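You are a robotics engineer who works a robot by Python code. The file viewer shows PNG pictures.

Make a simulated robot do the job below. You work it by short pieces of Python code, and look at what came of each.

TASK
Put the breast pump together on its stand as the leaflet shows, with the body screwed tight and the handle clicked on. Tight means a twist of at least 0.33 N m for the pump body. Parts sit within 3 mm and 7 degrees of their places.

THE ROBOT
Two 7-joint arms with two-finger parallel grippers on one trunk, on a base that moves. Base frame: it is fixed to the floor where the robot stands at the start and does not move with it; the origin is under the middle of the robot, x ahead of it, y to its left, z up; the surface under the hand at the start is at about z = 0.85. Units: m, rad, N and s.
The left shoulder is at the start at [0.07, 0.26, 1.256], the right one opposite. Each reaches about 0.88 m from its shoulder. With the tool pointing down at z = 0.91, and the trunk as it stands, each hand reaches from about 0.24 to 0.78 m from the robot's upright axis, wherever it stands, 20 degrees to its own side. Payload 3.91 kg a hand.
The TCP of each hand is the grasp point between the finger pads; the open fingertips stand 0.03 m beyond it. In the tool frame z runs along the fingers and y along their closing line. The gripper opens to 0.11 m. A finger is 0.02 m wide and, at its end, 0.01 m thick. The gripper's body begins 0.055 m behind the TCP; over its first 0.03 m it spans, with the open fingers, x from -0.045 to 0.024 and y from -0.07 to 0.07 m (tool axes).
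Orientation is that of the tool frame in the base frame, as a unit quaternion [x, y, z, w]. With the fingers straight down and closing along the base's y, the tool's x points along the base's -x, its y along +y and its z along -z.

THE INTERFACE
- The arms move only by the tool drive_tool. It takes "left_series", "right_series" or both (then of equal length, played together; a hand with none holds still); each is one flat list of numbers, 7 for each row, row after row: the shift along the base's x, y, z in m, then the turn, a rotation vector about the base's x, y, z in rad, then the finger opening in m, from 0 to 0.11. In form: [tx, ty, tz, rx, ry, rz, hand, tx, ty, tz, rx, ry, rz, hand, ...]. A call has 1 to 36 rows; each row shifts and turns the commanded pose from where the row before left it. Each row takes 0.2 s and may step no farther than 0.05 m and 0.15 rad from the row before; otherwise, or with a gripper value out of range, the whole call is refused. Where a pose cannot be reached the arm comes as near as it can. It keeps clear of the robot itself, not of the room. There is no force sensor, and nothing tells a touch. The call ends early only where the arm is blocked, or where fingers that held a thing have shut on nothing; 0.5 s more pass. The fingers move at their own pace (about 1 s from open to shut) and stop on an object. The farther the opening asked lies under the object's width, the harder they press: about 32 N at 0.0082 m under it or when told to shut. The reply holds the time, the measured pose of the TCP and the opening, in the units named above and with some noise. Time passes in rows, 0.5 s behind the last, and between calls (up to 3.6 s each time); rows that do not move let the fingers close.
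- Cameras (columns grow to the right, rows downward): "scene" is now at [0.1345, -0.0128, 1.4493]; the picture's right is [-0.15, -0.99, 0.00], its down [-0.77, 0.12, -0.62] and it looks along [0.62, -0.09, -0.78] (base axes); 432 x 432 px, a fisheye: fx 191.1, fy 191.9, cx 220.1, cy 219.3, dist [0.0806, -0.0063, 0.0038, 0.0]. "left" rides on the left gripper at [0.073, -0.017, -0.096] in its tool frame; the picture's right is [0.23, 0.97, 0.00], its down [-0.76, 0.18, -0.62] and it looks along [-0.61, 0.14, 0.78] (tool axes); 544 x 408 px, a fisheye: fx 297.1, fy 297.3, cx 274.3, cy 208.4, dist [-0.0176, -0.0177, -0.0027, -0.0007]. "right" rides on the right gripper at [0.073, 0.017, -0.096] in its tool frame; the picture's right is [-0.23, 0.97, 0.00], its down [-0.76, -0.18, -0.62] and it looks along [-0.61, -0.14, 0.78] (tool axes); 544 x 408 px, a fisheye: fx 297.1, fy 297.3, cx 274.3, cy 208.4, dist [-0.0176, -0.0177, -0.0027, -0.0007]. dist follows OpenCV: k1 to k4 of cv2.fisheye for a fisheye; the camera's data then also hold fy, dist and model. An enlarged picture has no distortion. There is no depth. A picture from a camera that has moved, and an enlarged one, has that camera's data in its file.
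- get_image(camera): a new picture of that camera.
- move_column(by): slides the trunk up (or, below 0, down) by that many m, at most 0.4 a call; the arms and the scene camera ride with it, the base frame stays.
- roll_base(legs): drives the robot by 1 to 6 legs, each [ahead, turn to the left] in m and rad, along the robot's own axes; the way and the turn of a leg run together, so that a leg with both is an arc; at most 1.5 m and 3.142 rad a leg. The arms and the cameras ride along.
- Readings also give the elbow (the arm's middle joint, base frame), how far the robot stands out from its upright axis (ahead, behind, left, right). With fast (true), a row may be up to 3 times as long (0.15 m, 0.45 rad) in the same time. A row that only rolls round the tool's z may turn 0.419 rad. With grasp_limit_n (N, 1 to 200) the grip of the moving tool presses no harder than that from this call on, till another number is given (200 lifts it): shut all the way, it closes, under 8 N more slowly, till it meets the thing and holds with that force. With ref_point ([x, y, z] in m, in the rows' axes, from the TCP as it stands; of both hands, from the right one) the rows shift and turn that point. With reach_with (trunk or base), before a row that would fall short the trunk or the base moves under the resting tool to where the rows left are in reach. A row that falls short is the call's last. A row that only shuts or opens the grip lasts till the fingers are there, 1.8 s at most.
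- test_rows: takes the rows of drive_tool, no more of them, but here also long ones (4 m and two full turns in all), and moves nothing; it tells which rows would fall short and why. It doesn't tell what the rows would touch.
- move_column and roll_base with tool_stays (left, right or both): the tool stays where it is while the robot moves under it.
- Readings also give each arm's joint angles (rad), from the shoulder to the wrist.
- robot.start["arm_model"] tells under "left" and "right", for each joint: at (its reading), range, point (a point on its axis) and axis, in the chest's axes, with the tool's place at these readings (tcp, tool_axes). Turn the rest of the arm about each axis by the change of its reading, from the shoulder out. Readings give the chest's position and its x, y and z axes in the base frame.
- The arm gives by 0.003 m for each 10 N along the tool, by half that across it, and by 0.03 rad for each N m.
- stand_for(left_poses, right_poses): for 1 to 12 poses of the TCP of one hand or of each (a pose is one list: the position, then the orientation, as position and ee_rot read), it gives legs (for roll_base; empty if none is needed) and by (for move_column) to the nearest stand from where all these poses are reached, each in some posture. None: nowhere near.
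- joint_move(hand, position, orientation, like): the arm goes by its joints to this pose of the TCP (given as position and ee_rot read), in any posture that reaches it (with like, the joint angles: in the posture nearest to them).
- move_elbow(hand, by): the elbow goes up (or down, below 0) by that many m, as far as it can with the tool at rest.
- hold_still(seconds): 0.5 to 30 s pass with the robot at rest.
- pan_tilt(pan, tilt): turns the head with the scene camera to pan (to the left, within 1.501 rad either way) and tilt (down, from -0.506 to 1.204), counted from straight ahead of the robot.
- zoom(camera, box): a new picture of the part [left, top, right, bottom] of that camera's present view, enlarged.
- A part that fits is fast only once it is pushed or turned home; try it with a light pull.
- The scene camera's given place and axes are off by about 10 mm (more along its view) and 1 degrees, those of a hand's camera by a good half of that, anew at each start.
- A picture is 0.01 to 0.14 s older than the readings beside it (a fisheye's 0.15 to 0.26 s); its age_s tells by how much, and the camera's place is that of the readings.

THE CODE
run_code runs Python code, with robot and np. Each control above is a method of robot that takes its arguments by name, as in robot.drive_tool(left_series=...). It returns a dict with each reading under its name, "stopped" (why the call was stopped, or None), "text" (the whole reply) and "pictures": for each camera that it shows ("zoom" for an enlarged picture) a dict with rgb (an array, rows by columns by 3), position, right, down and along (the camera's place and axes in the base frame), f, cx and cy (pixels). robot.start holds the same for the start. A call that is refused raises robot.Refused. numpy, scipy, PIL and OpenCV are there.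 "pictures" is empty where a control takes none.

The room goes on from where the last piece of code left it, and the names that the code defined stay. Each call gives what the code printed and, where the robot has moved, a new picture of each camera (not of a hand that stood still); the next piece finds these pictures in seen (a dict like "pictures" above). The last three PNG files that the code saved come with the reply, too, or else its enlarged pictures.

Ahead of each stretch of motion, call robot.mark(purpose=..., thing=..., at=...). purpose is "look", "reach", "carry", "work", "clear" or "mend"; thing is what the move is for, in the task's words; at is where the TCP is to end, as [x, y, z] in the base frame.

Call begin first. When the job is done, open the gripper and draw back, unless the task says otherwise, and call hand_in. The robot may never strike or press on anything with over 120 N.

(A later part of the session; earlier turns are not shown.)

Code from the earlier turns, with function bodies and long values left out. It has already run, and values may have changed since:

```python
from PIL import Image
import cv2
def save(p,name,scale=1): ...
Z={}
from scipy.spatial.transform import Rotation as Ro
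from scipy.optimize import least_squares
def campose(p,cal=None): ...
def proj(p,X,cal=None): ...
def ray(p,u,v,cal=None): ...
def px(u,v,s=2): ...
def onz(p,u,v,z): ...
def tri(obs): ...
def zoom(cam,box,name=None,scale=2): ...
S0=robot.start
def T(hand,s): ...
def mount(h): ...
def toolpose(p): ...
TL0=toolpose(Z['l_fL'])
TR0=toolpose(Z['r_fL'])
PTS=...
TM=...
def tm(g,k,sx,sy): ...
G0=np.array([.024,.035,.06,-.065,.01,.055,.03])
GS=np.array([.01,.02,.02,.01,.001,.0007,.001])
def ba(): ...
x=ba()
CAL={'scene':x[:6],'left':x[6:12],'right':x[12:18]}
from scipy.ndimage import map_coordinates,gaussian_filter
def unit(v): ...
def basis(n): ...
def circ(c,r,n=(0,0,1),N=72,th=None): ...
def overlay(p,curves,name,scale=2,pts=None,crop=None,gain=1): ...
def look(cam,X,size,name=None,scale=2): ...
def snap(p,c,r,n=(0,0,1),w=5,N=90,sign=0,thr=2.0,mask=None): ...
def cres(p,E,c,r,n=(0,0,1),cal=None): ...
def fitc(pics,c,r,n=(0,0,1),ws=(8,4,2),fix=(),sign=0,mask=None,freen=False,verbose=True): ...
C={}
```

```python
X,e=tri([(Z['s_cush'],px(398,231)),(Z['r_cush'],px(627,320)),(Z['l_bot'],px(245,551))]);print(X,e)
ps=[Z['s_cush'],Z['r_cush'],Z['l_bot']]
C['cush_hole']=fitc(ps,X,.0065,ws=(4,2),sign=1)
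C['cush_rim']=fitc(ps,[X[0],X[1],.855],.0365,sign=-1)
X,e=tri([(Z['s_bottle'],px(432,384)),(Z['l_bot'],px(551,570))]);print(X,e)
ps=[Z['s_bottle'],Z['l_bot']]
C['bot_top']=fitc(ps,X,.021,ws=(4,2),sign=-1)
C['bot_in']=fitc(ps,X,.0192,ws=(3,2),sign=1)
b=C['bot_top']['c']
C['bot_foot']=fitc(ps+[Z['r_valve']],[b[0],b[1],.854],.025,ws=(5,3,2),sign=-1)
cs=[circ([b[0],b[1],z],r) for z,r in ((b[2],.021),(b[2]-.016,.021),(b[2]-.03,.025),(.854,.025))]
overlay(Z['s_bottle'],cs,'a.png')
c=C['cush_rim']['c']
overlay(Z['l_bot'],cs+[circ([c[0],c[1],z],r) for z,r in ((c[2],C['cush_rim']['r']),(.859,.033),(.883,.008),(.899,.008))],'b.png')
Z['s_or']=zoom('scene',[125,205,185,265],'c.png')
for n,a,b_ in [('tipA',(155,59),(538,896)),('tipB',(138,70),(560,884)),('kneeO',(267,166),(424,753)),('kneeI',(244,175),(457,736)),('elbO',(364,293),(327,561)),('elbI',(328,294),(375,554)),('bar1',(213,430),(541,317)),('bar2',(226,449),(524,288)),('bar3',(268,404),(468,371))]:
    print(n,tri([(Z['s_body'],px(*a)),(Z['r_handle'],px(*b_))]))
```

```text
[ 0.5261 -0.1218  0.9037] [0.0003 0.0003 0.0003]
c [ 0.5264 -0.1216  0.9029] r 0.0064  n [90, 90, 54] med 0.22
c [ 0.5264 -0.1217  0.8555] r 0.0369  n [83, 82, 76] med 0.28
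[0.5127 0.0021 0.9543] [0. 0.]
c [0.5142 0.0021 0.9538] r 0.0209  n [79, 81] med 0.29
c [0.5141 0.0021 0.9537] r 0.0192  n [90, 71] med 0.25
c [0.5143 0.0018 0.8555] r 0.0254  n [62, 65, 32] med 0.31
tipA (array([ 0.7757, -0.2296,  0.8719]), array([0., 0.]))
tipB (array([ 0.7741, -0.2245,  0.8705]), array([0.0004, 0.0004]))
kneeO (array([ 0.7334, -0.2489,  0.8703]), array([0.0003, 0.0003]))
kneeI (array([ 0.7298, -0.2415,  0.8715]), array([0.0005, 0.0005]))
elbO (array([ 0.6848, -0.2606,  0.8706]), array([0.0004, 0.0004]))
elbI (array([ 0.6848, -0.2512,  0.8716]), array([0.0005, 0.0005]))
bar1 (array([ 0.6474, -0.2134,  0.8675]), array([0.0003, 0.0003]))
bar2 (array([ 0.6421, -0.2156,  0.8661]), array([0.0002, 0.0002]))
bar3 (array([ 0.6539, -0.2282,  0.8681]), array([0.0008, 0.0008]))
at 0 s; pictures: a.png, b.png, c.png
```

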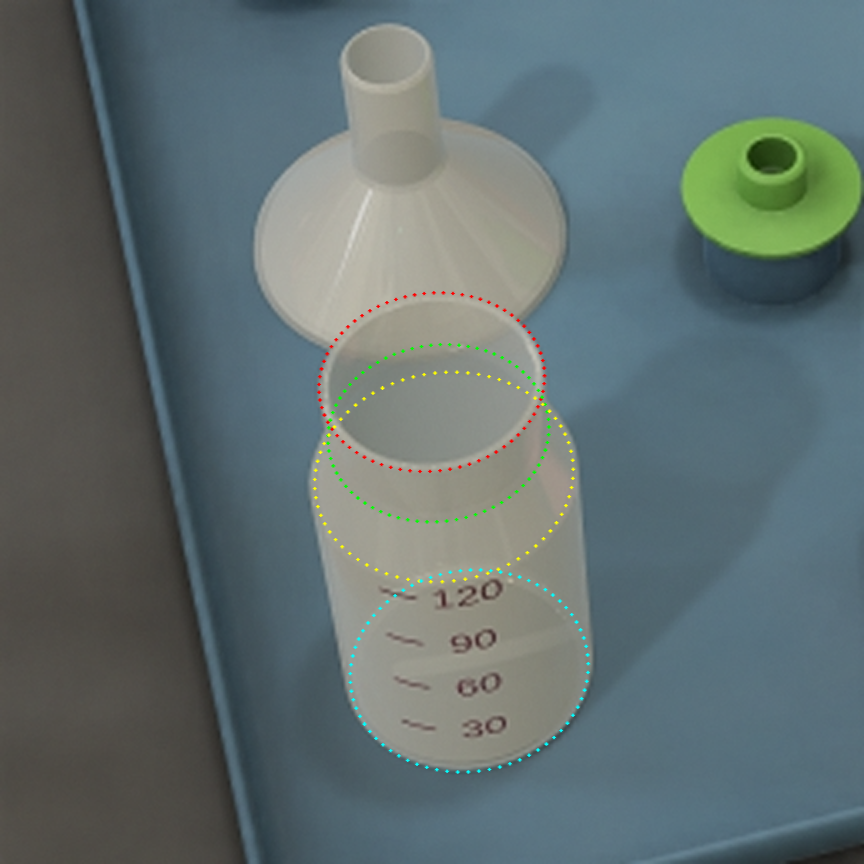

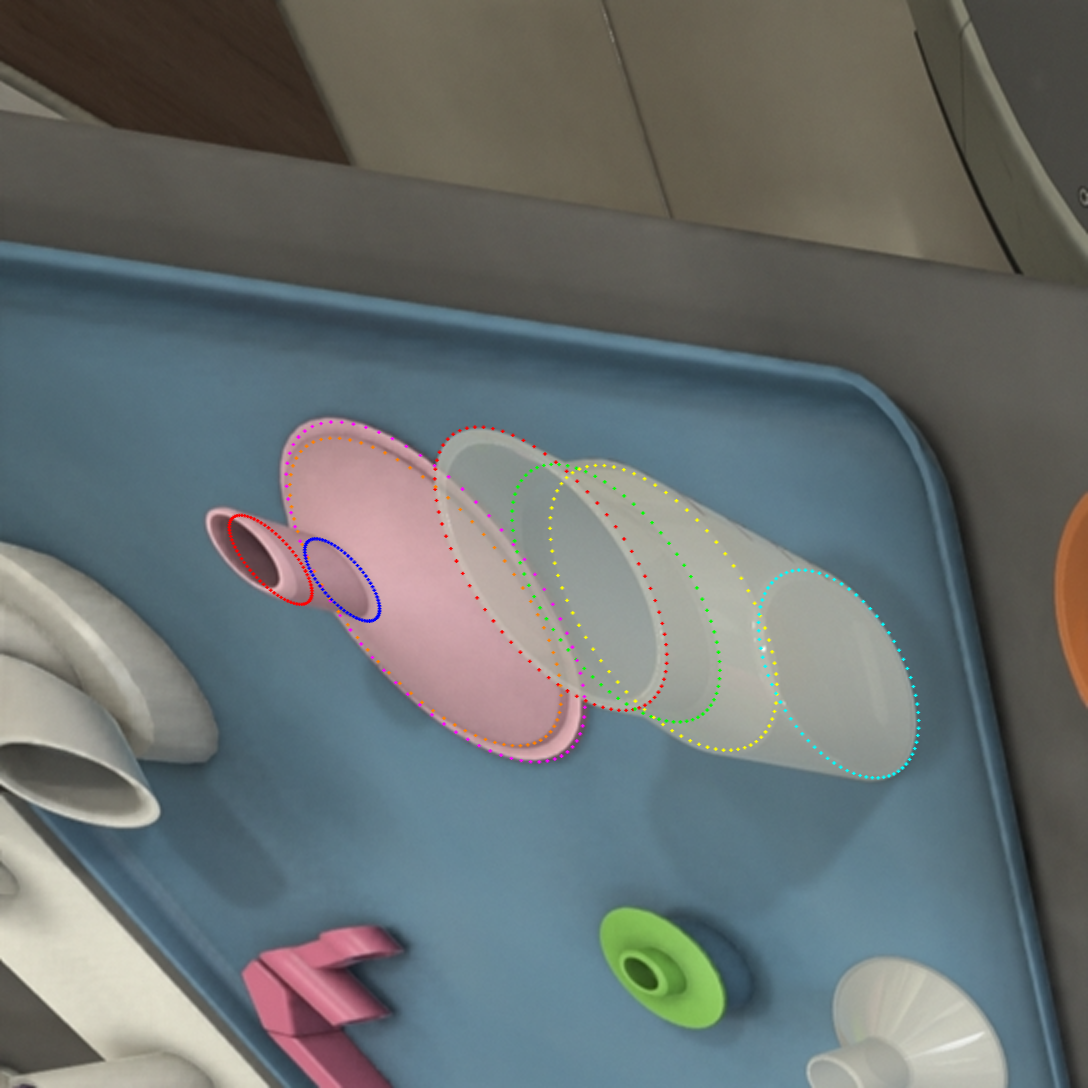

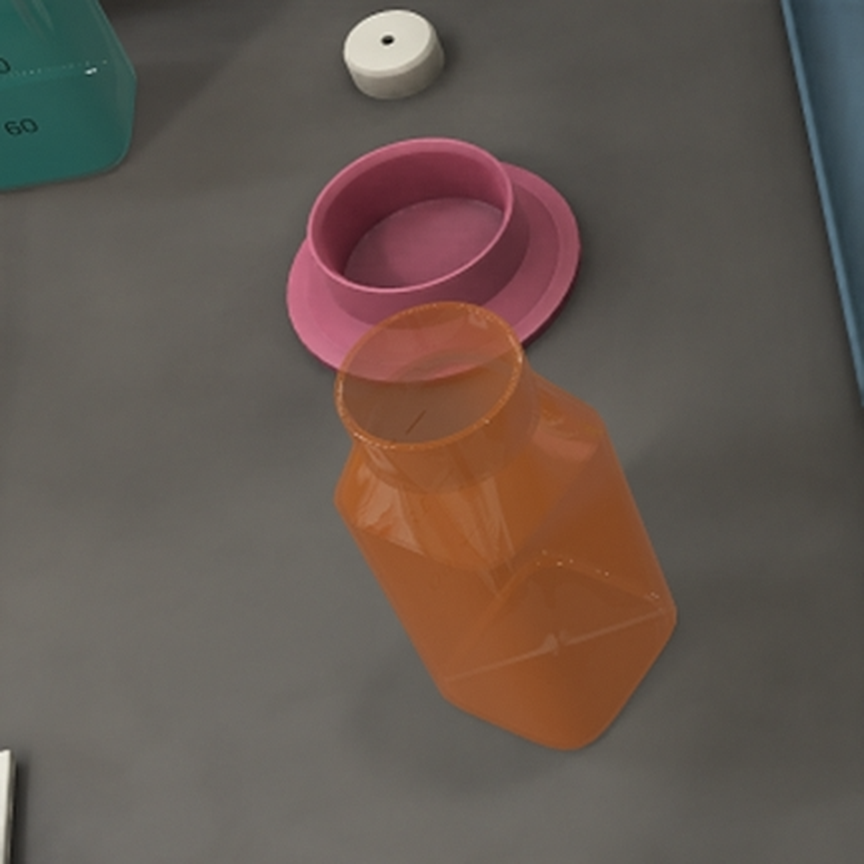

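```python
def ortho(pics,z,xr,yr,res):
    xs=np.arange(xr[1],xr[0],-res);ys=np.arange(yr[1],yr[0],-res)
    Y,X=np.meshgrid(ys,xs);P=np.c_[X.ravel(),Y.ravel(),np.full(X.size,z)]
    out=np.zeros(X.shape+(3,),np.uint8)
    for p in pics:
        U=proj(p,P).reshape(X.shape+(2,)).astype(np.float32);H,W=p['rgb'].shape[:2]
        m=(U[...,0]>0)&(U[...,0]<W-1)&(U[...,1]>0)&(U[...,1]<H-1)
        out[m]=cv2.remap(p['rgb'],U[...,0],U[...,1],cv2.INTER_LINEAR)[m]
    for x in np.arange(np.ceil(xr[0]*10)/10,xr[1],.1):
        v=int((xr[1]-x)/res);cv2.line(out,(0,v),(out.shape[1],v),(255,255,0),1);cv2.putText(out,'%.1f'%x,(2,v-3),0,.5,(255,255,0))
    for y in np.arange(np.ceil(yr[0]*10)/10,yr[1],.1):
        u=int((yr[1]-y)/res);cv2.line(out,(u,0),(u,out.shape[0]),(255,255,0),1);cv2.putText(out,'%.1f'%y,(u+2,14),0,.5,(255,255,0))
    return out
ws=[zoom('scene',b) for b in ([20,170,200,350],[150,150,330,330],[80,170,200,290],[180,160,300,280])]
save(ortho(ws,.85,(.3,.9),(-.45,.7),.001),'a.png')
p=zoom('scene',[130,240,290,400],'b.png')
Z['l_yel']=zoom('left',[350,70,490,220],'c.png')
print('orange',onz(Z['s_or'],*px(429,374),.978),onz(Z['s_or'],*px(555,643),.852))
C['port']=fitc([Z['s_body'],Z['r_body'],Z['l_bot']],[.5955,-.2095,.908],.0108,n=[.52,.69,.5],freen=True,sign=1,ws=(6,3,2))
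n=C['port']['n'];print(np.degrees(np.arcsin(n[2])),np.degrees(np.arctan2(n[1],n[0])))
d=C['port']['c']-C['body_top']['c'];print(d,np.hypot(d[0],d[1]),np.degrees(np.arctan2(d[1],d[0])))
```

```text
orange [0.4938 0.1447 0.978 ] [0.4958 0.1459 0.852 ]
c [ 0.5948 -0.2102  0.9077] r 0.0106 [0.5474 0.6643 0.509 ] n [79, 79, 65] med 0.35
30.596447123470522 50.51115030414715
[ 0.027   0.0354 -0.0289] 0.044520825520416474 52.62609059131024
at 0 s; pictures: a.png, b.png, c.png
```

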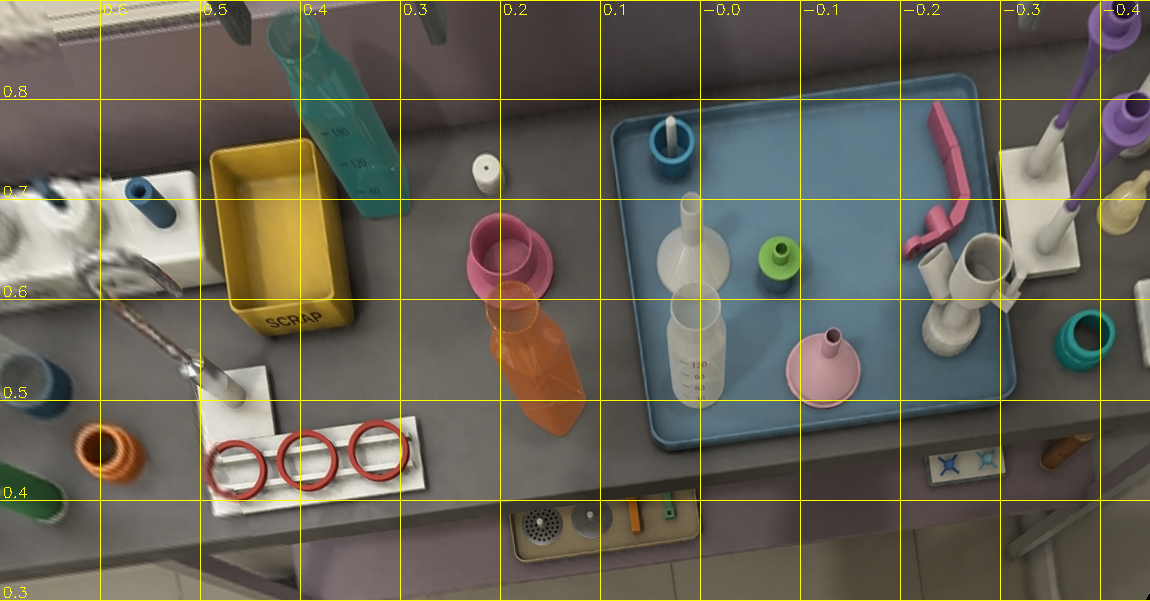

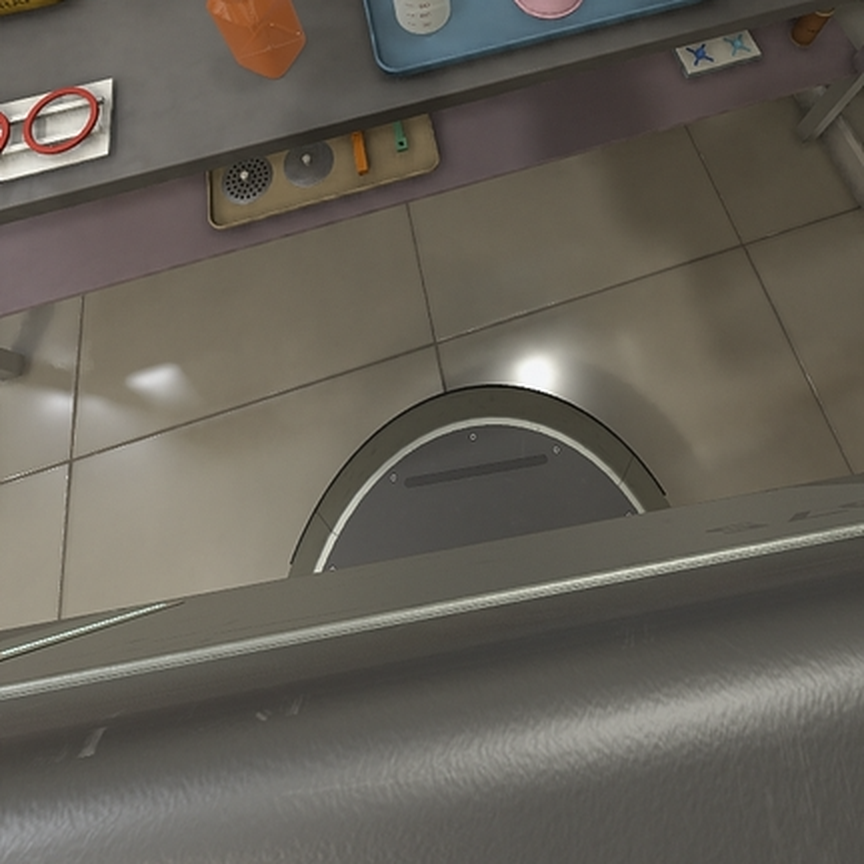

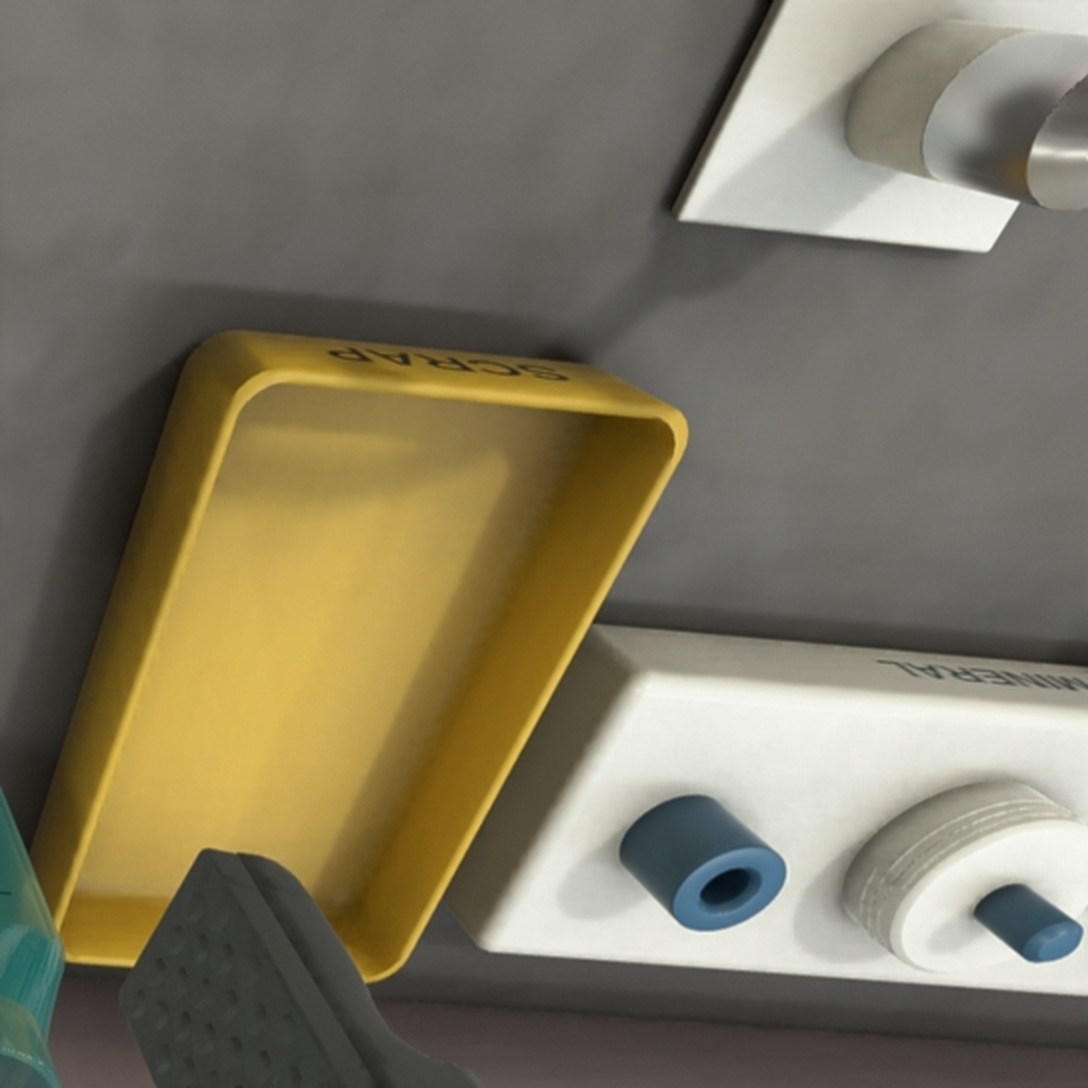

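```python
AM=robot.start['arm_model']
for h in AM:
    for k in ('at','range','point','axis','tcp','tool_axes'): AM[h][k]=np.array(AM[h][k],float)
def rod(a,t):
    K=np.array([[0,-a[2],a[1]],[a[2],0,-a[0]],[-a[1],a[0],0]]);return np.eye(3)+np.sin(t)*K+(1-np.cos(t))*K@K
def Rz(d): return rod([0,0,1],np.radians(d))
def fk(h,q,ch):
    m=AM[h];t,R=ch[0].copy(),ch[1].copy();P=[];A=[]
    for i in range(7):
        a=m['axis'][i]/np.linalg.norm(m['axis'][i]);p=m['point'][i];P.append(R@p+t);A.append(R@a)
        Q=rod(a,q[i]-m['at'][i]);t=t+R@(p-Q@p);R=R@Q
    return R@m['tcp']+t,R@m['tool_axes'].T,np.array(P),np.array(A)
def ik(h,p,R,ch,q0,it=60,marg=.02):
    q=np.array(q0,float);lo=AM[h]['range'][:,0]+marg;hi=AM[h]['range'][:,1]-marg;q=np.clip(q,lo,hi)
    for _ in range(it):
        t,Q,P,A=fk(h,q,ch);e=np.r_[p-t,.25*Ro.from_matrix(R@Q.T).as_rotvec()]
        if np.linalg.norm(e)<2e-4: break
        J=np.r_[np.cross(A,t-P).T,.25*A.T];act=np.ones(7)
        for _ in range(3):
            Ja=J*act;dq=Ja.T@np.linalg.solve(Ja@Ja.T+1e-4*np.eye(6),e)
            bad=((q<=lo)&(dq<0))|((q>=hi)&(dq>0))
            if not bad.any(): break
            act[bad]=0
        q=np.clip(q+dq*min(1,.4/max(abs(dq).max(),1e-9)),lo,hi)
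    return q,np.linalg.norm(e)
def chest(s): return np.array(s['chest position']),np.array(s['chest axes']).T
def tool(yaw,pitch,roll=0):
    """fingers point along yaw (deg), pitch down (deg; 90 = straight down); roll 0 = camera on the upper/far side"""
    p=np.radians(pitch);z=np.array([np.cos(p),0,-np.sin(p)]);x=np.array([np.sin(p),0,np.cos(p)])
    return Rz(yaw)@np.c_[x,np.cross(z,x),z]@Rz(roll)
rng=np.random.default_rng(0)
def iks(h,p,R,ch,n=25):
    out=[]
    for _ in range(n):
        r=AM[h]['range'];q,e=ik(h,np.array(p,float),R,ch,rng.uniform(r[:,0],r[:,1]))
        if e<5e-4: out.append((min((q-r[:,0]).min(),(r[:,1]-q).min()),q,fk(h,q,ch)[2][3]))
    return sorted(out,key=lambda a:-a[0])
ST=np.array([.6311,.1891,0])
ez=np.array([0,0,1.])
def az(d): return np.array([np.cos(np.radians(d)),np.sin(np.radians(d)),0])
print(fk('left',S0['left_joint angles'],chest(S0))[:2])
tests=[('left','bottle',[.50,.002,.905],tool(-10,25)),('left','hold',ST+.905*ez+.015*az(138),tool(-42,20)),
('right','top',ST+1.06*ez,tool(0,90)),('right','top hi',ST+1.12*ez,tool(0,90)),('right','body',[.568,-.245,.945],tool(0,90)),('right','dia',[.733,.027,.91],tool(0,90)),
('right','handle',[.69,-.255,.88],tool(13,45)),('right','ins270',ST+1.03*ez+.12*az(270),tool(90,30)),('right','ins240',ST+1.03*ez+.12*az(240),tool(60,30))]
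for base in ([0,0,0,0],[.08,.012,17,0],[.08,.012,17,.1]):
    ch=(np.array([base[0],base[1],1.256+base[3]]),Rz(base[2]));print(base)
    for h,n,p,R in tests:
        o=iks(h,p,R,ch,14);print('  ',n,len(o),*(( round(o[0][0],2),o[0][1].round(2),o[0][2].round(2)) if o else ()))
Z['s_tap']=zoom('scene',[50,215,120,285],'a.png');Z['l_tap']=zoom('left',[440,40,544,144],'b.png')
```

```text
(array([0.5931, 0.2175, 1.1011]), array([[-1.    , -0.0001,  0.0003],
       [-0.0001,  1.    , -0.002 ],
       [-0.0003, -0.002 , -1.    ]]))
[0, 0, 0, 0]
   bottle 2 0.38 [ 1.28  0.14 -2.1   1.95 -0.31 -1.62 -0.81] [0.43 0.28 1.13]
   hold 5 0.74 [ 0.53  0.73 -0.81  1.67 -0.32 -0.15 -2.26] [0.24 0.5  1.01]
   top 0
   top hi 0
   body 5 0.34 [ 1.75  0.46 -2.1   1.56 -1.13  0.17 -0.48] [ 0.42 -0.4   1.3 ]
   dia 0
   handle 10 0.76 [ 0.7   0.54 -0.67  1.46 -0.71 -0.78 -1.94] [ 0.3  -0.44  1.02]
   ins270 4 0.53 [ 1.28  0.18 -1.2   1.09 -0.94  0.32 -2.3 ] [ 0.43 -0.3   1.16]
   ins240 4 0.73 [ 1.41  0.32 -1.67  1.77 -0.38 -0.43 -1.53] [ 0.43 -0.35  1.19]
[0.08, 0.012, 17, 0]
   bottle 4 0.09 [-0.19 -0.31 -0.96  1.89  0.72 -0.63  2.52] [0.06 0.13 0.91]
   hold 7 0.83 [ 0.93  0.57 -1.52  1.69 -0.04 -0.18 -2.11] [0.28 0.53 1.06]
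   top 2 0.23 [ 1.98 -0.17 -2.16  1.21 -1.08  0.6   0.13] [ 0.53 -0.03  1.39]
   top hi 1 0.02 [ 1.96 -0.16 -1.89  1.04 -1.45  0.52 -0.11] [ 0.53 -0.03  1.39]
   body 3 0.24 [ 1.94 -0.16  2.31  2.21  0.82 -0.07 -0.02] [ 0.56 -0.08  1.37]
   dia 2 0.3 [ 1.69  0.16 -2.26  1.16 -0.98  0.36 -0.2 ] [ 0.59 -0.14  1.28]
   handle 8 0.49 [ 0.2   1.13 -0.56  2.02 -0.51 -0.82 -1.55] [ 0.38 -0.52  1.09]
   ins270 3 0.59 [ 1.42  0.83 -1.69  1.93 -0.37  0.07 -1.81] [ 0.56 -0.38  1.21]
   ins240 8 0.19 [ 1.43  0.71 -1.82  2.32 -0.28 -0.88 -1.42] [ 0.58 -0.34  1.21]
[0.08, 0.012, 17, 0.1]
   bottle 6 0.03 [ 0.3  -0.03 -1.6   1.55  1.04 -0.7  -2.98] [0.19 0.27 1.  ]
   hold 9 0.73 [ 0.75  0.46 -1.46  1.39  0.01  0.02 -2.28] [0.26 0.49 1.1 ]
   top 2 0.02 [ 1.92 -0.28 -2.55  1.26 -0.57  0.6   0.42] [0.52 0.   1.46]
   top hi 2 0.04 [ 1.73 -0.13 -1.81  1.06 -1.42  0.27 -0.09] [ 0.55 -0.03  1.41]
   body 6 0.29 [ 1.37  1.04 -1.88  2.02 -1.18 -0.29 -0.34] [ 0.51 -0.45  1.3 ]
   dia 8 0.31 [ 1.36  0.13 -1.92  0.8  -1.16  0.1  -0.55] [ 0.58 -0.13  1.27]
   handle 9 0.74 [ 0.06  0.94 -0.56  1.78 -0.18 -0.71 -1.95] [ 0.35 -0.49  1.12]
   ins270 1 0.75 [ 0.94  0.75 -1.24  1.76 -0.58  0.04 -2.15] [ 0.53 -0.37  1.19]
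   ins240 6 0.37 [ 0.54  0.64 -1.01  2.15 -0.38 -0.8  -2.09] [ 0.45 -0.36  1.09]
at 0 s; pictures: a.png, b.png
```

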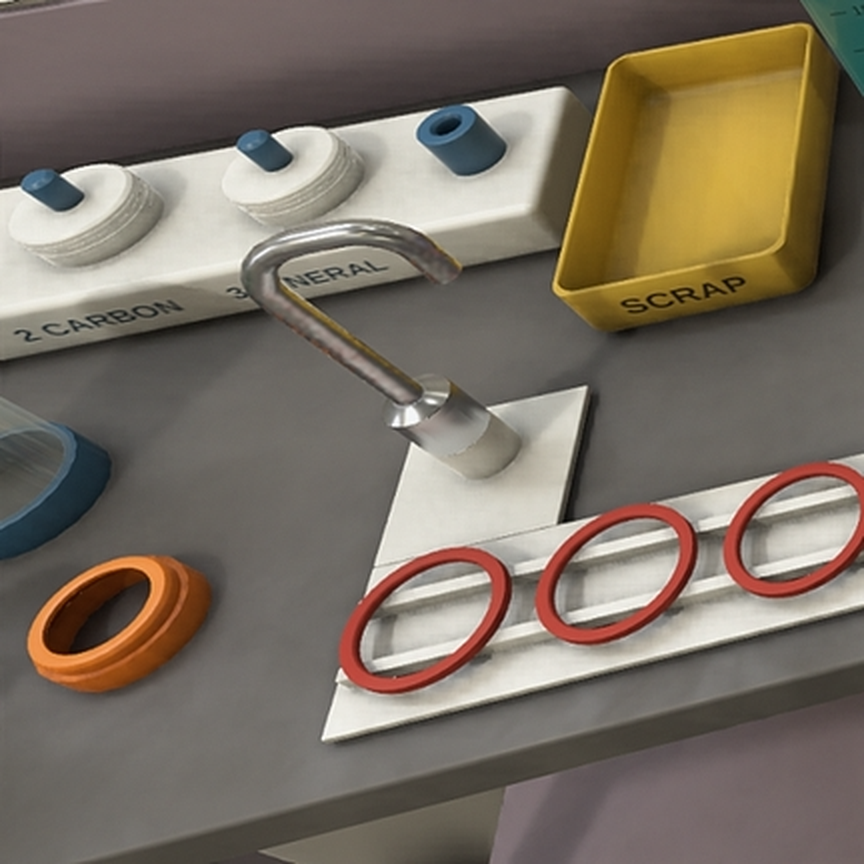

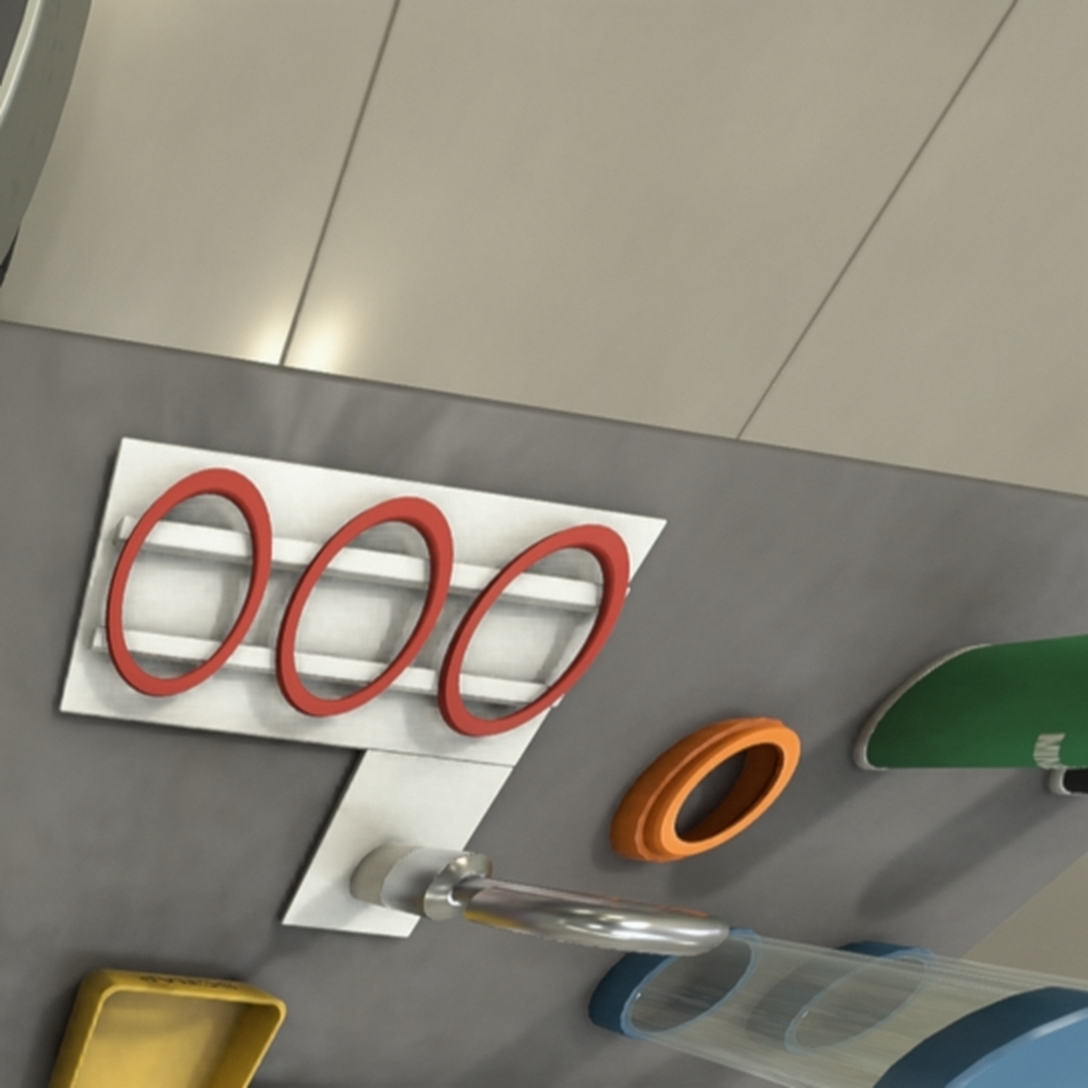

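```python
import time
print('tap',tri([(Z['s_tap'],px(330,222)),(Z['l_tap'],px(690,935))]),onz(Z['s_tap'],*px(490,450),.853))
print('yel',tri([(Z['s_tap'],px(778,246)),(Z['l_yel'],px(250,385))]))
def ikbest(h,p,R,ch,q0,free7=False):
    r=AM[h]['range'];q,e=ik(h,np.array(p,float),R,ch,q0)
    for _ in range(25):
        t,Q,P,A=fk(h,q,ch);J=np.r_[np.cross(A,t-P).T,.25*A.T];nv=np.linalg.svd(J)[2][-1]
        g=1/(q-r[:,0]+.05)**2-1/(r[:,1]-q+.05)**2
        if free7: g[6]=0
        s=np.clip(.03*(g@nv),-.12,.12)
        if abs(s)<.004: break
        q,e=ik(h,np.array(p,float),R,ch,q+s*nv,it=15)
    m=np.minimum(q-r[:,0],r[:,1]-q)
    return q,e,m[:6].min(),fk(h,q,ch)[2][3]
qtop=[1.9,0,-2.1,1.3,-1,.6,0]
tests=[('left','hold',ST+.905*ez+.015*az(138),tool(-42,20),[.9,.57,-1.5,1.7,0,-.2,-2.1]),
('right','top',ST+1.035*ez,tool(0,90),qtop),('right','top hi',ST+1.09*ez,tool(0,90),qtop),('right','body',[.568,-.245,.945],tool(0,90),[1.4,1,-1.9,2,-1.2,-.3,-.3]),('right','body hi',[.568,-.245,1.05],tool(0,90),[1.4,1,-1.9,2,-1.2,-.3,-.3]),
('right','handle',[.69,-.255,.88],tool(13,38),[.2,1.1,-.5,2,-.5,-.8,-1.5]),('right','ins245',ST+1.03*ez+.12*az(245),tool(65,30),[1.4,.7,-1.8,2.3,-.3,-.9,-1.4]),('right','pre245',ST+1.07*ez+.19*az(245),tool(65,30),[1.4,.7,-1.8,2.3,-.3,-.9,-1.4])]
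t0=time.time()
for base in ([.05,.008,17,0],[.07,.011,17,0],[.09,.014,17,0],[.06,.013,24,0],[.07,.011,17,.05],[.07,.011,17,-.05]):
    ch=(np.array([base[0],base[1],1.256+base[3]]),Rz(base[2]));print(base)
    for h,n,p,R,q0 in tests:
        q,e,m,el=ikbest(h,p,R,ch,q0,True);print('  ',n,'e%.3f m%.2f'%(e,m),q.round(2),el.round(2))
print(time.time()-t0)
Q=lambda R:Ro.from_matrix(R).as_quat().tolist()
print(robot.stand_for(right_poses=[(ST+z*ez).tolist()+Q(tool(0,90)) for z in (1.03,1.1)]+[[.568,-.245,.945]+Q(tool(0,90))],left_poses=[(ST+.905*ez).tolist()+Q(tool(-42,20))])['text'])
```

```text
tap (array([0.5044, 0.4217, 1.0194]), array([0.0027, 0.0027])) [0.5044 0.4644 0.853 ]
yel (array([0.5771, 0.3461, 0.8841]), array([0., 0.]))
[0.05, 0.008, 17, 0]
   hold e0.000 m0.91 [ 0.87  0.51 -1.33  1.57 -0.19 -0.12 -2.17] [0.25 0.51 1.04]
   top e0.000 m0.19 [ 1.89 -0.21 -2.2   1.01 -1.12  0.62 -0.01] [ 0.5  -0.02  1.35]
   top hi e0.000 m0.18 [ 2.   -0.22 -2.23  1.01 -1.12  0.75 -0.01] [ 0.48 -0.02  1.39]
   body e0.000 m0.28 [ 1.85  1.01 -2.16  2.09 -1.19 -0.04 -0.24] [ 0.49 -0.45  1.3 ]
   body hi e0.000 m0.21 [ 2.22  0.98 -2.28  2.16 -1.26  0.21 -0.18] [ 0.47 -0.45  1.38]
   handle e0.000 m0.57 [ 0.19  1.09 -0.61  1.95 -0.22 -0.78 -1.78] [ 0.35 -0.52  1.07]
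   ins245 e0.000 m0.33 [ 1.22  0.77 -1.47  2.18 -0.47 -0.63 -1.55] [ 0.53 -0.37  1.16]
   pre245 e0.000 m0.11 [ 1.37  0.96 -1.54  2.4  -0.51 -0.6  -1.42] [ 0.5  -0.43  1.21]
[0.07, 0.011, 17, 0]
   hold e0.000 m0.87 [ 0.84  0.54 -1.33  1.65 -0.17 -0.17 -2.18] [0.26 0.52 1.03]
   top e0.000 m0.23 [ 1.91 -0.17 -2.16  1.14 -1.1   0.56  0.08] [ 0.52 -0.03  1.36]
   top hi e0.000 m0.22 [ 2.02 -0.18 -2.18  1.14 -1.11  0.68  0.08] [ 0.51 -0.03  1.4 ]
   body e0.000 m0.27 [ 1.85  1.03 -2.17  2.17 -1.19 -0.07 -0.2 ] [ 0.51 -0.45  1.3 ]
   body hi e0.000 m0.20 [ 2.24  1.01 -2.28  2.24 -1.27  0.19 -0.13] [ 0.48 -0.46  1.38]
   handle e0.000 m0.51 [ 0.13  1.12 -0.6   2.   -0.16 -0.8  -1.79] [ 0.36 -0.52  1.08]
   ins245 e0.000 m0.26 [ 1.22  0.78 -1.48  2.25 -0.47 -0.68 -1.53] [ 0.55 -0.37  1.16]
   pre245 e0.000 m0.05 [ 1.5   0.96 -1.74  2.46 -0.4  -0.66 -1.41] [ 0.53 -0.43  1.23]
[0.09, 0.014, 17, 0]
   hold e0.000 m0.79 [ 0.8   0.57 -1.33  1.72 -0.16 -0.21 -2.19] [0.26 0.53 1.03]
   top e0.000 m0.25 [ 1.93 -0.15 -2.12  1.25 -1.09  0.52  0.15] [ 0.55 -0.03  1.37]
   top hi e0.000 m0.25 [ 2.04 -0.16 -2.14  1.25 -1.09  0.64  0.16] [ 0.53 -0.04  1.41]
   body e0.000 m0.26 [ 1.86  1.05 -2.18  2.24 -1.2  -0.1  -0.15] [ 0.52 -0.46  1.3 ]
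   body hi e0.000 m0.19 [ 2.27  1.03 -2.29  2.32 -1.27  0.18 -0.08] [ 0.49 -0.46  1.38]
   handle e0.000 m0.45 [ 0.06  1.15 -0.59  2.06 -0.09 -0.81 -1.81] [ 0.37 -0.53  1.09]
   ins245 e0.000 m0.20 [ 1.22  0.78 -1.5   2.31 -0.47 -0.75 -1.51] [ 0.57 -0.37  1.16]
   pre245 e0.007 m0.02 [ 1.81  0.88 -2.26  2.49 -0.   -0.7  -1.51] [ 0.56 -0.4   1.3 ]
[0.06, 0.013, 24, 0]
   hold e0.000 m0.76 [ 0.91  0.36 -1.37  1.48 -0.23 -0.09 -2.18] [0.24 0.49 1.04]
   top e0.000 m0.37 [ 1.93  0.02 -2.15  1.32 -1.1   0.48  0.16] [ 0.55 -0.03  1.37]
   top hi e0.000 m0.36 [ 2.04  0.01 -2.17  1.32 -1.1   0.6   0.15] [ 0.54 -0.04  1.41]
   body e0.000 m0.21 [ 1.9   1.24 -2.2   2.22 -1.26 -0.1  -0.22] [ 0.5  -0.46  1.29]
   body hi e0.000 m0.07 [ 2.37  1.21 -2.34  2.3  -1.4   0.18 -0.15] [ 0.48 -0.46  1.35]
   handle e0.000 m0.48 [-0.09  1.31 -0.58  2.04  0.06 -0.76 -1.71] [ 0.39 -0.52  1.14]
   ins245 e0.000 m0.19 [ 1.18  0.95 -1.47  2.33 -0.43 -0.71 -1.54] [ 0.56 -0.37  1.17]
   pre245 e0.009 m0.02 [ 1.88  1.07 -2.35  2.49 -0.   -0.63 -1.55] [ 0.54 -0.41  1.3 ]
[0.07, 0.011, 17, 0.05]
   hold e0.000 m0.90 [ 0.77  0.5  -1.34  1.51 -0.12 -0.07 -2.26] [0.25 0.5  1.06]
   top e0.000 m0.23 [ 1.8  -0.18 -2.14  1.1  -1.11  0.47  0.05] [ 0.53 -0.02  1.37]
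   top hi e0.000 m0.23 [ 1.92 -0.18 -2.16  1.14 -1.1   0.58  0.08] [ 0.52 -0.03  1.42]
   body e0.000 m0.31 [ 1.66  1.03 -2.1   2.09 -1.15 -0.18 -0.26] [ 0.51 -0.45  1.31]
   body hi e0.000 m0.23 [ 2.06  1.02 -2.24  2.22 -1.23  0.06 -0.15] [ 0.5  -0.46  1.39]
   handle e0.000 m0.63 [ 0.06  1.01 -0.58  1.88 -0.04 -0.72 -1.97] [ 0.34 -0.5   1.09]
   ins245 e0.000 m0.34 [ 1.03  0.77 -1.44  2.18 -0.33 -0.67 -1.76] [ 0.53 -0.37  1.16]
   pre245 e0.000 m0.12 [ 1.14  0.97 -1.5   2.4  -0.36 -0.67 -1.66] [ 0.51 -0.44  1.21]
[0.07, 0.011, 17, -0.05]
   hold e0.000 m0.76 [ 0.92  0.57 -1.32  1.76 -0.24 -0.24 -2.08] [0.27 0.53 1.01]
   top e0.000 m0.22 [ 2.01 -0.18 -2.18  1.14 -1.11  0.67  0.08] [ 0.51 -0.03  1.35]
   top hi e0.000 m0.20 [ 2.12 -0.21 -2.22  1.11 -1.1   0.81  0.06] [ 0.49 -0.03  1.38]
   body e0.000 m0.24 [ 2.05  1.02 -2.23  2.22 -1.23  0.05 -0.15] [ 0.5  -0.46  1.29]
   body hi e0.000 m0.20 [ 2.43  0.96 -2.36  2.24 -1.26  0.33 -0.14] [ 0.46 -0.45  1.37]
   handle e0.000 m0.41 [ 0.23  1.21 -0.6   2.11 -0.37 -0.84 -1.57] [ 0.37 -0.53  1.07]
   ins245 e0.000 m0.21 [ 1.43  0.77 -1.53  2.3  -0.6  -0.66 -1.3 ] [ 0.56 -0.36  1.17]
   pre245 e0.001 m0.02 [ 2.08  0.83 -2.35  2.49 -0.1  -0.61 -1.27] [ 0.53 -0.4   1.32]
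0.6857175827026367
legs: [[0.0, 0.785], [0.1061, 0.0], [0.0, -0.524]]
by: 0.0
at 0 s; pictures: scene
```

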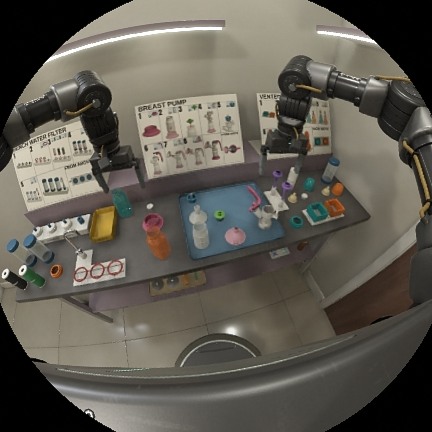

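```python
def onplane(p,u,v,c,n):
    o,d=ray(p,u,v);return o+d*((np.array(c)-o)@n)/(d@n)
tap=[onplane(Z['s_tap'],*px(u,v),[.5044,.4644,.85],unit([1,.12,0])) for u,v in ((490,450),(415,397),(340,345),(255,280),(275,245),(330,228),(400,237),(447,272))]
print(np.array(tap))
def cyl(c,r,z0,z1): return np.concatenate([circ([c[0],c[1],z],r,N=20) for z in np.linspace(z0,z1,max(2,int((z1-z0)/.008)+1))])
def seg(a,b,n=20): return np.linspace(a,b,n)
def poly(P,n=20): return np.concatenate([seg(P[i],P[i+1],n) for i in range(len(P)-1)])
nb=az(9);tb=az(99)
OBS={'tap':np.concatenate([poly(tap,6)+d for d in .006*np.r_[np.eye(3),-np.eye(3)]]),
'orange':np.r_[cyl([.495,.145],.033,.85,.945),cyl([.495,.145],.022,.95,.979)],
'teal':np.r_[cyl([.706,.315],.033,.85,.945),cyl([.706,.315],.022,.95,.979)],
'yellow':poly(np.array([[.575,.342,.886],[.73,.365,.886],[.715,.465,.886],[.56,.445,.886],[.575,.342,.886]])),
'ledge':np.concatenate([seg(np.array([.777,.1985,z])+nb*max(0,z-.955)*.25-tb*.6,np.array([.777,.1985,z])+nb*max(0,z-.955)*.25+tb*.4,100) for z in np.arange(.86,1.25,.019)]),
'purple':np.r_[cyl([.645,-.339],.009,.86,.95),cyl([.645,-.339],.021,.955,.984),cyl([.712,-.329],.009,.86,.95),cyl([.712,-.329],.021,.955,.984)],
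'bottle':np.r_[cyl([.5142,.002],.026,.854,.925),cyl([.5142,.002],.021,.93,.954)],
'shield':np.r_[cyl([.634,.0065],.036,.854,.858),cyl([.634,.0065],.024,.868,.87),cyl([.634,.0065],.0105,.88,.916)],
'cushion':np.r_[cyl([.5264,-.1217],.037,.854,.858),cyl([.5264,-.1217],.022,.868,.87),cyl([.5264,-.1217],.008,.88,.903)],
}
def dbox(P,lo,hi):
    c=(np.array(lo)+hi)/2;d=abs(P-c)-(np.array(hi)-lo)/2
    return (np.linalg.norm(np.maximum(d,0),axis=1)+np.minimum(d.max(1),0)).min()
def boxes(h,op):
    s=-1 if h=='left' else 1;o=op/2
    B={'rail':([-.024,-.057,-.085],[.024,.057,-.055]),'body':([-.045,-.057,-.108],[.026,.057,-.06]),'carr':([-.016,-o-.017,-.08],[.016,o+.017,-.05]),
       'cam':([.045,.017*s-.024,-.135],[.105,.017*s+.024,-.078])}
    for g in (1,-1):
        for n,t,z0,z1 in (('tip',.011,0.005,.03),('fing',.018,-.055,.005)):
            B[n+str(g)]=([-.01,min(g*o,g*(o+t)),z0],[.01,max(g*o,g*(o+t)),z1])
    return B
def dseg(P,a,b):
    t=np.clip((P-a)@(b-a)/((b-a)@(b-a)),0,1);return np.linalg.norm(P-a-t[:,None]*(b-a),axis=1).min()
def caps(h,q,ch):
    t,R,P,A=fk(h,q,ch);return {'upper':(P[2],P[3],.06),'fore':(P[3],P[4],.05),'wrist':(P[4],P[5],.05),'neck':(P[5],t-R[:,2]*.14,.045)}
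def handpts(h,t,R,op):
    out=[]
    for lo,hi in boxes(h,op).values():
        g=np.stack(np.meshgrid(*[np.linspace(a,b,max(2,int((b-a)/.012)+1)) for a,b in zip(lo,hi)]),-1).reshape(-1,3);out.append(t+g@R.T)
    return np.concatenate(out)
def armpts(h,q,ch,op):
    t,R,_,_=fk(h,q,ch);out=[handpts(h,t,R,op)]
    for a,b,r in caps(h,q,ch).values():
        for c in seg(a,b,8): out.append(circ(c,r,b-a,12))
        out.append(np.array([b+unit(b-a)*r,a-unit(b-a)*r]))
    return np.concatenate(out)
def clear(h,t,R,op,q,ch,obs):
    res={}
    for n,P in obs.items():
        L=(P-t)@R;d=[(dbox(L,lo,hi),k) for k,(lo,hi) in boxes(h,op).items()]
        if q is not None: d+=[(dseg(P,a,b)-r,k) for k,(a,b,r) in caps(h,q,ch).items()]
        res[n]=min(d)
    res['table']=(handpts(h,t,R,op)[:,2].min()-.854,'hand');return res
S=dict(S0);CMD={h:[*T(h,S0),.11] for h in ('left','right')}
CMD['left'][:2]=[np.array([.594,.2188,1.1008]),tool(180,90)];CMD['right'][:2]=[np.array([.5978,-.2637,1.105]),tool(180,90)]
def slerp(A,B,s): return Ro.from_rotvec(s*Ro.from_matrix(B@A.T).as_rotvec()).as_matrix()@A
def ang(A,B): return np.linalg.norm(Ro.from_matrix(B@A.T).as_rotvec())
def path(h,wps,v=.035,w=.13,n=None,blend=.6,start=None,ease=True):
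    """smooth rows through waypoints (pos,R,opening); None keeps the last value"""
    W=[list(start or CMD[h])]
    for p,R,o in wps: W.append([W[-1][0] if p is None else np.array(p,float),W[-1][1] if R is None else R,W[-1][2] if o is None else o])
    L=np.r_[0,np.cumsum([max(np.linalg.norm(b[0]-a[0])/v,ang(a[1],b[1])/w,.05) for a,b in zip(W,W[1:])])]
    def at(s):
        i=min(max(np.searchsorted(L,s)-1,0),len(W)-2);f=(s-L[i])/(L[i+1]-L[i]);a,b=W[i],W[i+1]
        return a[0]+f*(b[0]-a[0]),slerp(a[1],b[1],f),a[2]+f*(b[2]-a[2])
    N=n or int(np.ceil(L[-1]+(1.7 if ease and L[-1]>1.5 else 0)))
    sp=np.ones(N)
    if ease and N>=4: sp[0]=.45;sp[1]*=.85;sp[-2]*=.7;sp[-1]=.3
    out=[]
    for s in np.cumsum(sp)/sp.sum()*L[-1]:
        b=min(blend*2,s,L[-1]-s);A=[at(s+k*b) for k in np.linspace(-1,1,7)]
        out.append((np.mean([a[0] for a in A],0),Ro.from_matrix([a[1] for a in A]).mean().as_matrix(),at(s)[2]))
    return out
def rows(h,P,start=None):
    a=start or CMD[h];o=[]
    for b in P: o+=list(b[0]-a[0])+list(Ro.from_matrix(b[1]@a[1].T).as_rotvec())+[min(max(b[2],0),.11)];a=b
    return [float(x) for x in o]
def check(h,P,skip=(),extra={},ch=None,q=None,other=True,lim=.06):
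    ch=ch or chest(S);q=np.array(S[h+'_joint angles'] if q is None else q);obs={k:v for k,v in OBS.items() if k not in skip};obs.update(extra)
    oh='left' if h=='right' else 'right'
    if other: obs['other']=armpts(oh,S[oh+'_joint angles'],chest(S),S[oh+'_opening'])
    best={};em=0
    for i,(p,R,o) in enumerate(P):
        q,e,m,el=ikbest(h,p,R,ch,q,True);em=max(em,e)
        for k,(d,part) in clear(h,p,R,max(o,HELD[h]),q,ch,obs).items():
            if k not in best or d<best[k][0]: best[k]=(round(float(d),4),part,i)
    print(h,len(P),'rows; ik err %.4f'%em,q.round(2),'elbow',el.round(2),{k:v for k,v in best.items() if v[0]<lim});return q
HELD={'left':0,'right':0};LOG=[]
def report(hs):
    for h in hs:
        t,R=T(h,S);print(h,t,'err mm',((t-CMD[h][0])*1e3).round(1),'rot',Ro.from_matrix(R@CMD[h][1].T).as_rotvec().round(4),'open',S[h+'_opening'],'q',S[h+'_joint angles'],'elbow',S[h+'_elbow'])
def drive(left=None,right=None,quiet=False,**kw):
    Ps={h:list(P) for h,P in (('left',left),('right',right)) if P};N=max(len(P) for P in Ps.values())
    for P in Ps.values(): P+=[P[-1]]*(N-len(P))
    for i in range(0,N,36):
        r=robot.drive_tool(**{h+'_series':rows(h,P[i:i+36]) for h,P in Ps.items()},**kw);S.update(r);LOG.append({k:v for k,v in r.items() if k!='pictures'})
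        for h,P in Ps.items(): CMD[h]=list(P[i:i+36][-1])
        if r['stopped']: print('STOPPED',r['text']);report(Ps);raise RuntimeError('stopped')
    if not quiet: report(Ps)
    return r
def test(left=None,right=None):
    Ps={h:list(P) for h,P in (('left',left),('right',right)) if P};N=max(len(P) for P in Ps.values())
    for P in Ps.values(): P+=[P[-1]]*(N-len(P))
    k=int(np.ceil(N/36));print(robot.test_rows(**{h+'_series':rows(h,P[::-1][::k][::-1]) for h,P in Ps.items()})['text'])
BOT=np.array([.5142,.002,0]);Rb=tool(-27,20)
gb=BOT+.902*ez-.014*Rb[:,2]
pre=gb-.035*az(-27)+.06*ez
p0=CMD['left'][0];wps=[]
for s in np.linspace(0,1,9)[1:]:
    ctrl=np.array([.52,.05,1.1]);pos=(1-s)**2*p0+2*s*(1-s)*ctrl+s*s*pre
    wps.append((pos,tool(-27,90-70*s,-207*(1-min(1,s*1.12))),.11-.028*s))
P=path('left',wps,w=.145);check('left',P);test(left=P)
```

```text
[[0.5044 0.4645 0.8529]
 [0.5043 0.4652 0.901 ]
 [0.5042 0.4663 0.9431]
 [0.5043 0.4652 0.9887]
 [0.5064 0.448  1.0049]
 [0.5088 0.4281 1.0084]
 [0.5106 0.4123 0.9971]
 [0.5108 0.4107 0.9733]]
left 29 rows; ik err 0.0002 [ 1.52  0.09 -2.2   2.22 -1.06 -1.63 -0.01] elbow [0.45 0.27 1.22] {'orange': (0.026, 'fing-1', 21), 'bottle': (0.0227, 'tip1', 27)}
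left hand would fall short: row 27, 28, 29 (row 27: the arm can't take that pose from this posture; short by 0.012 m and 0.105 rad; another posture of the arm reaches the last pose; with reach_with the robot looks for a place from which the rows are in reach)
at 0 s; pictures: scene
```

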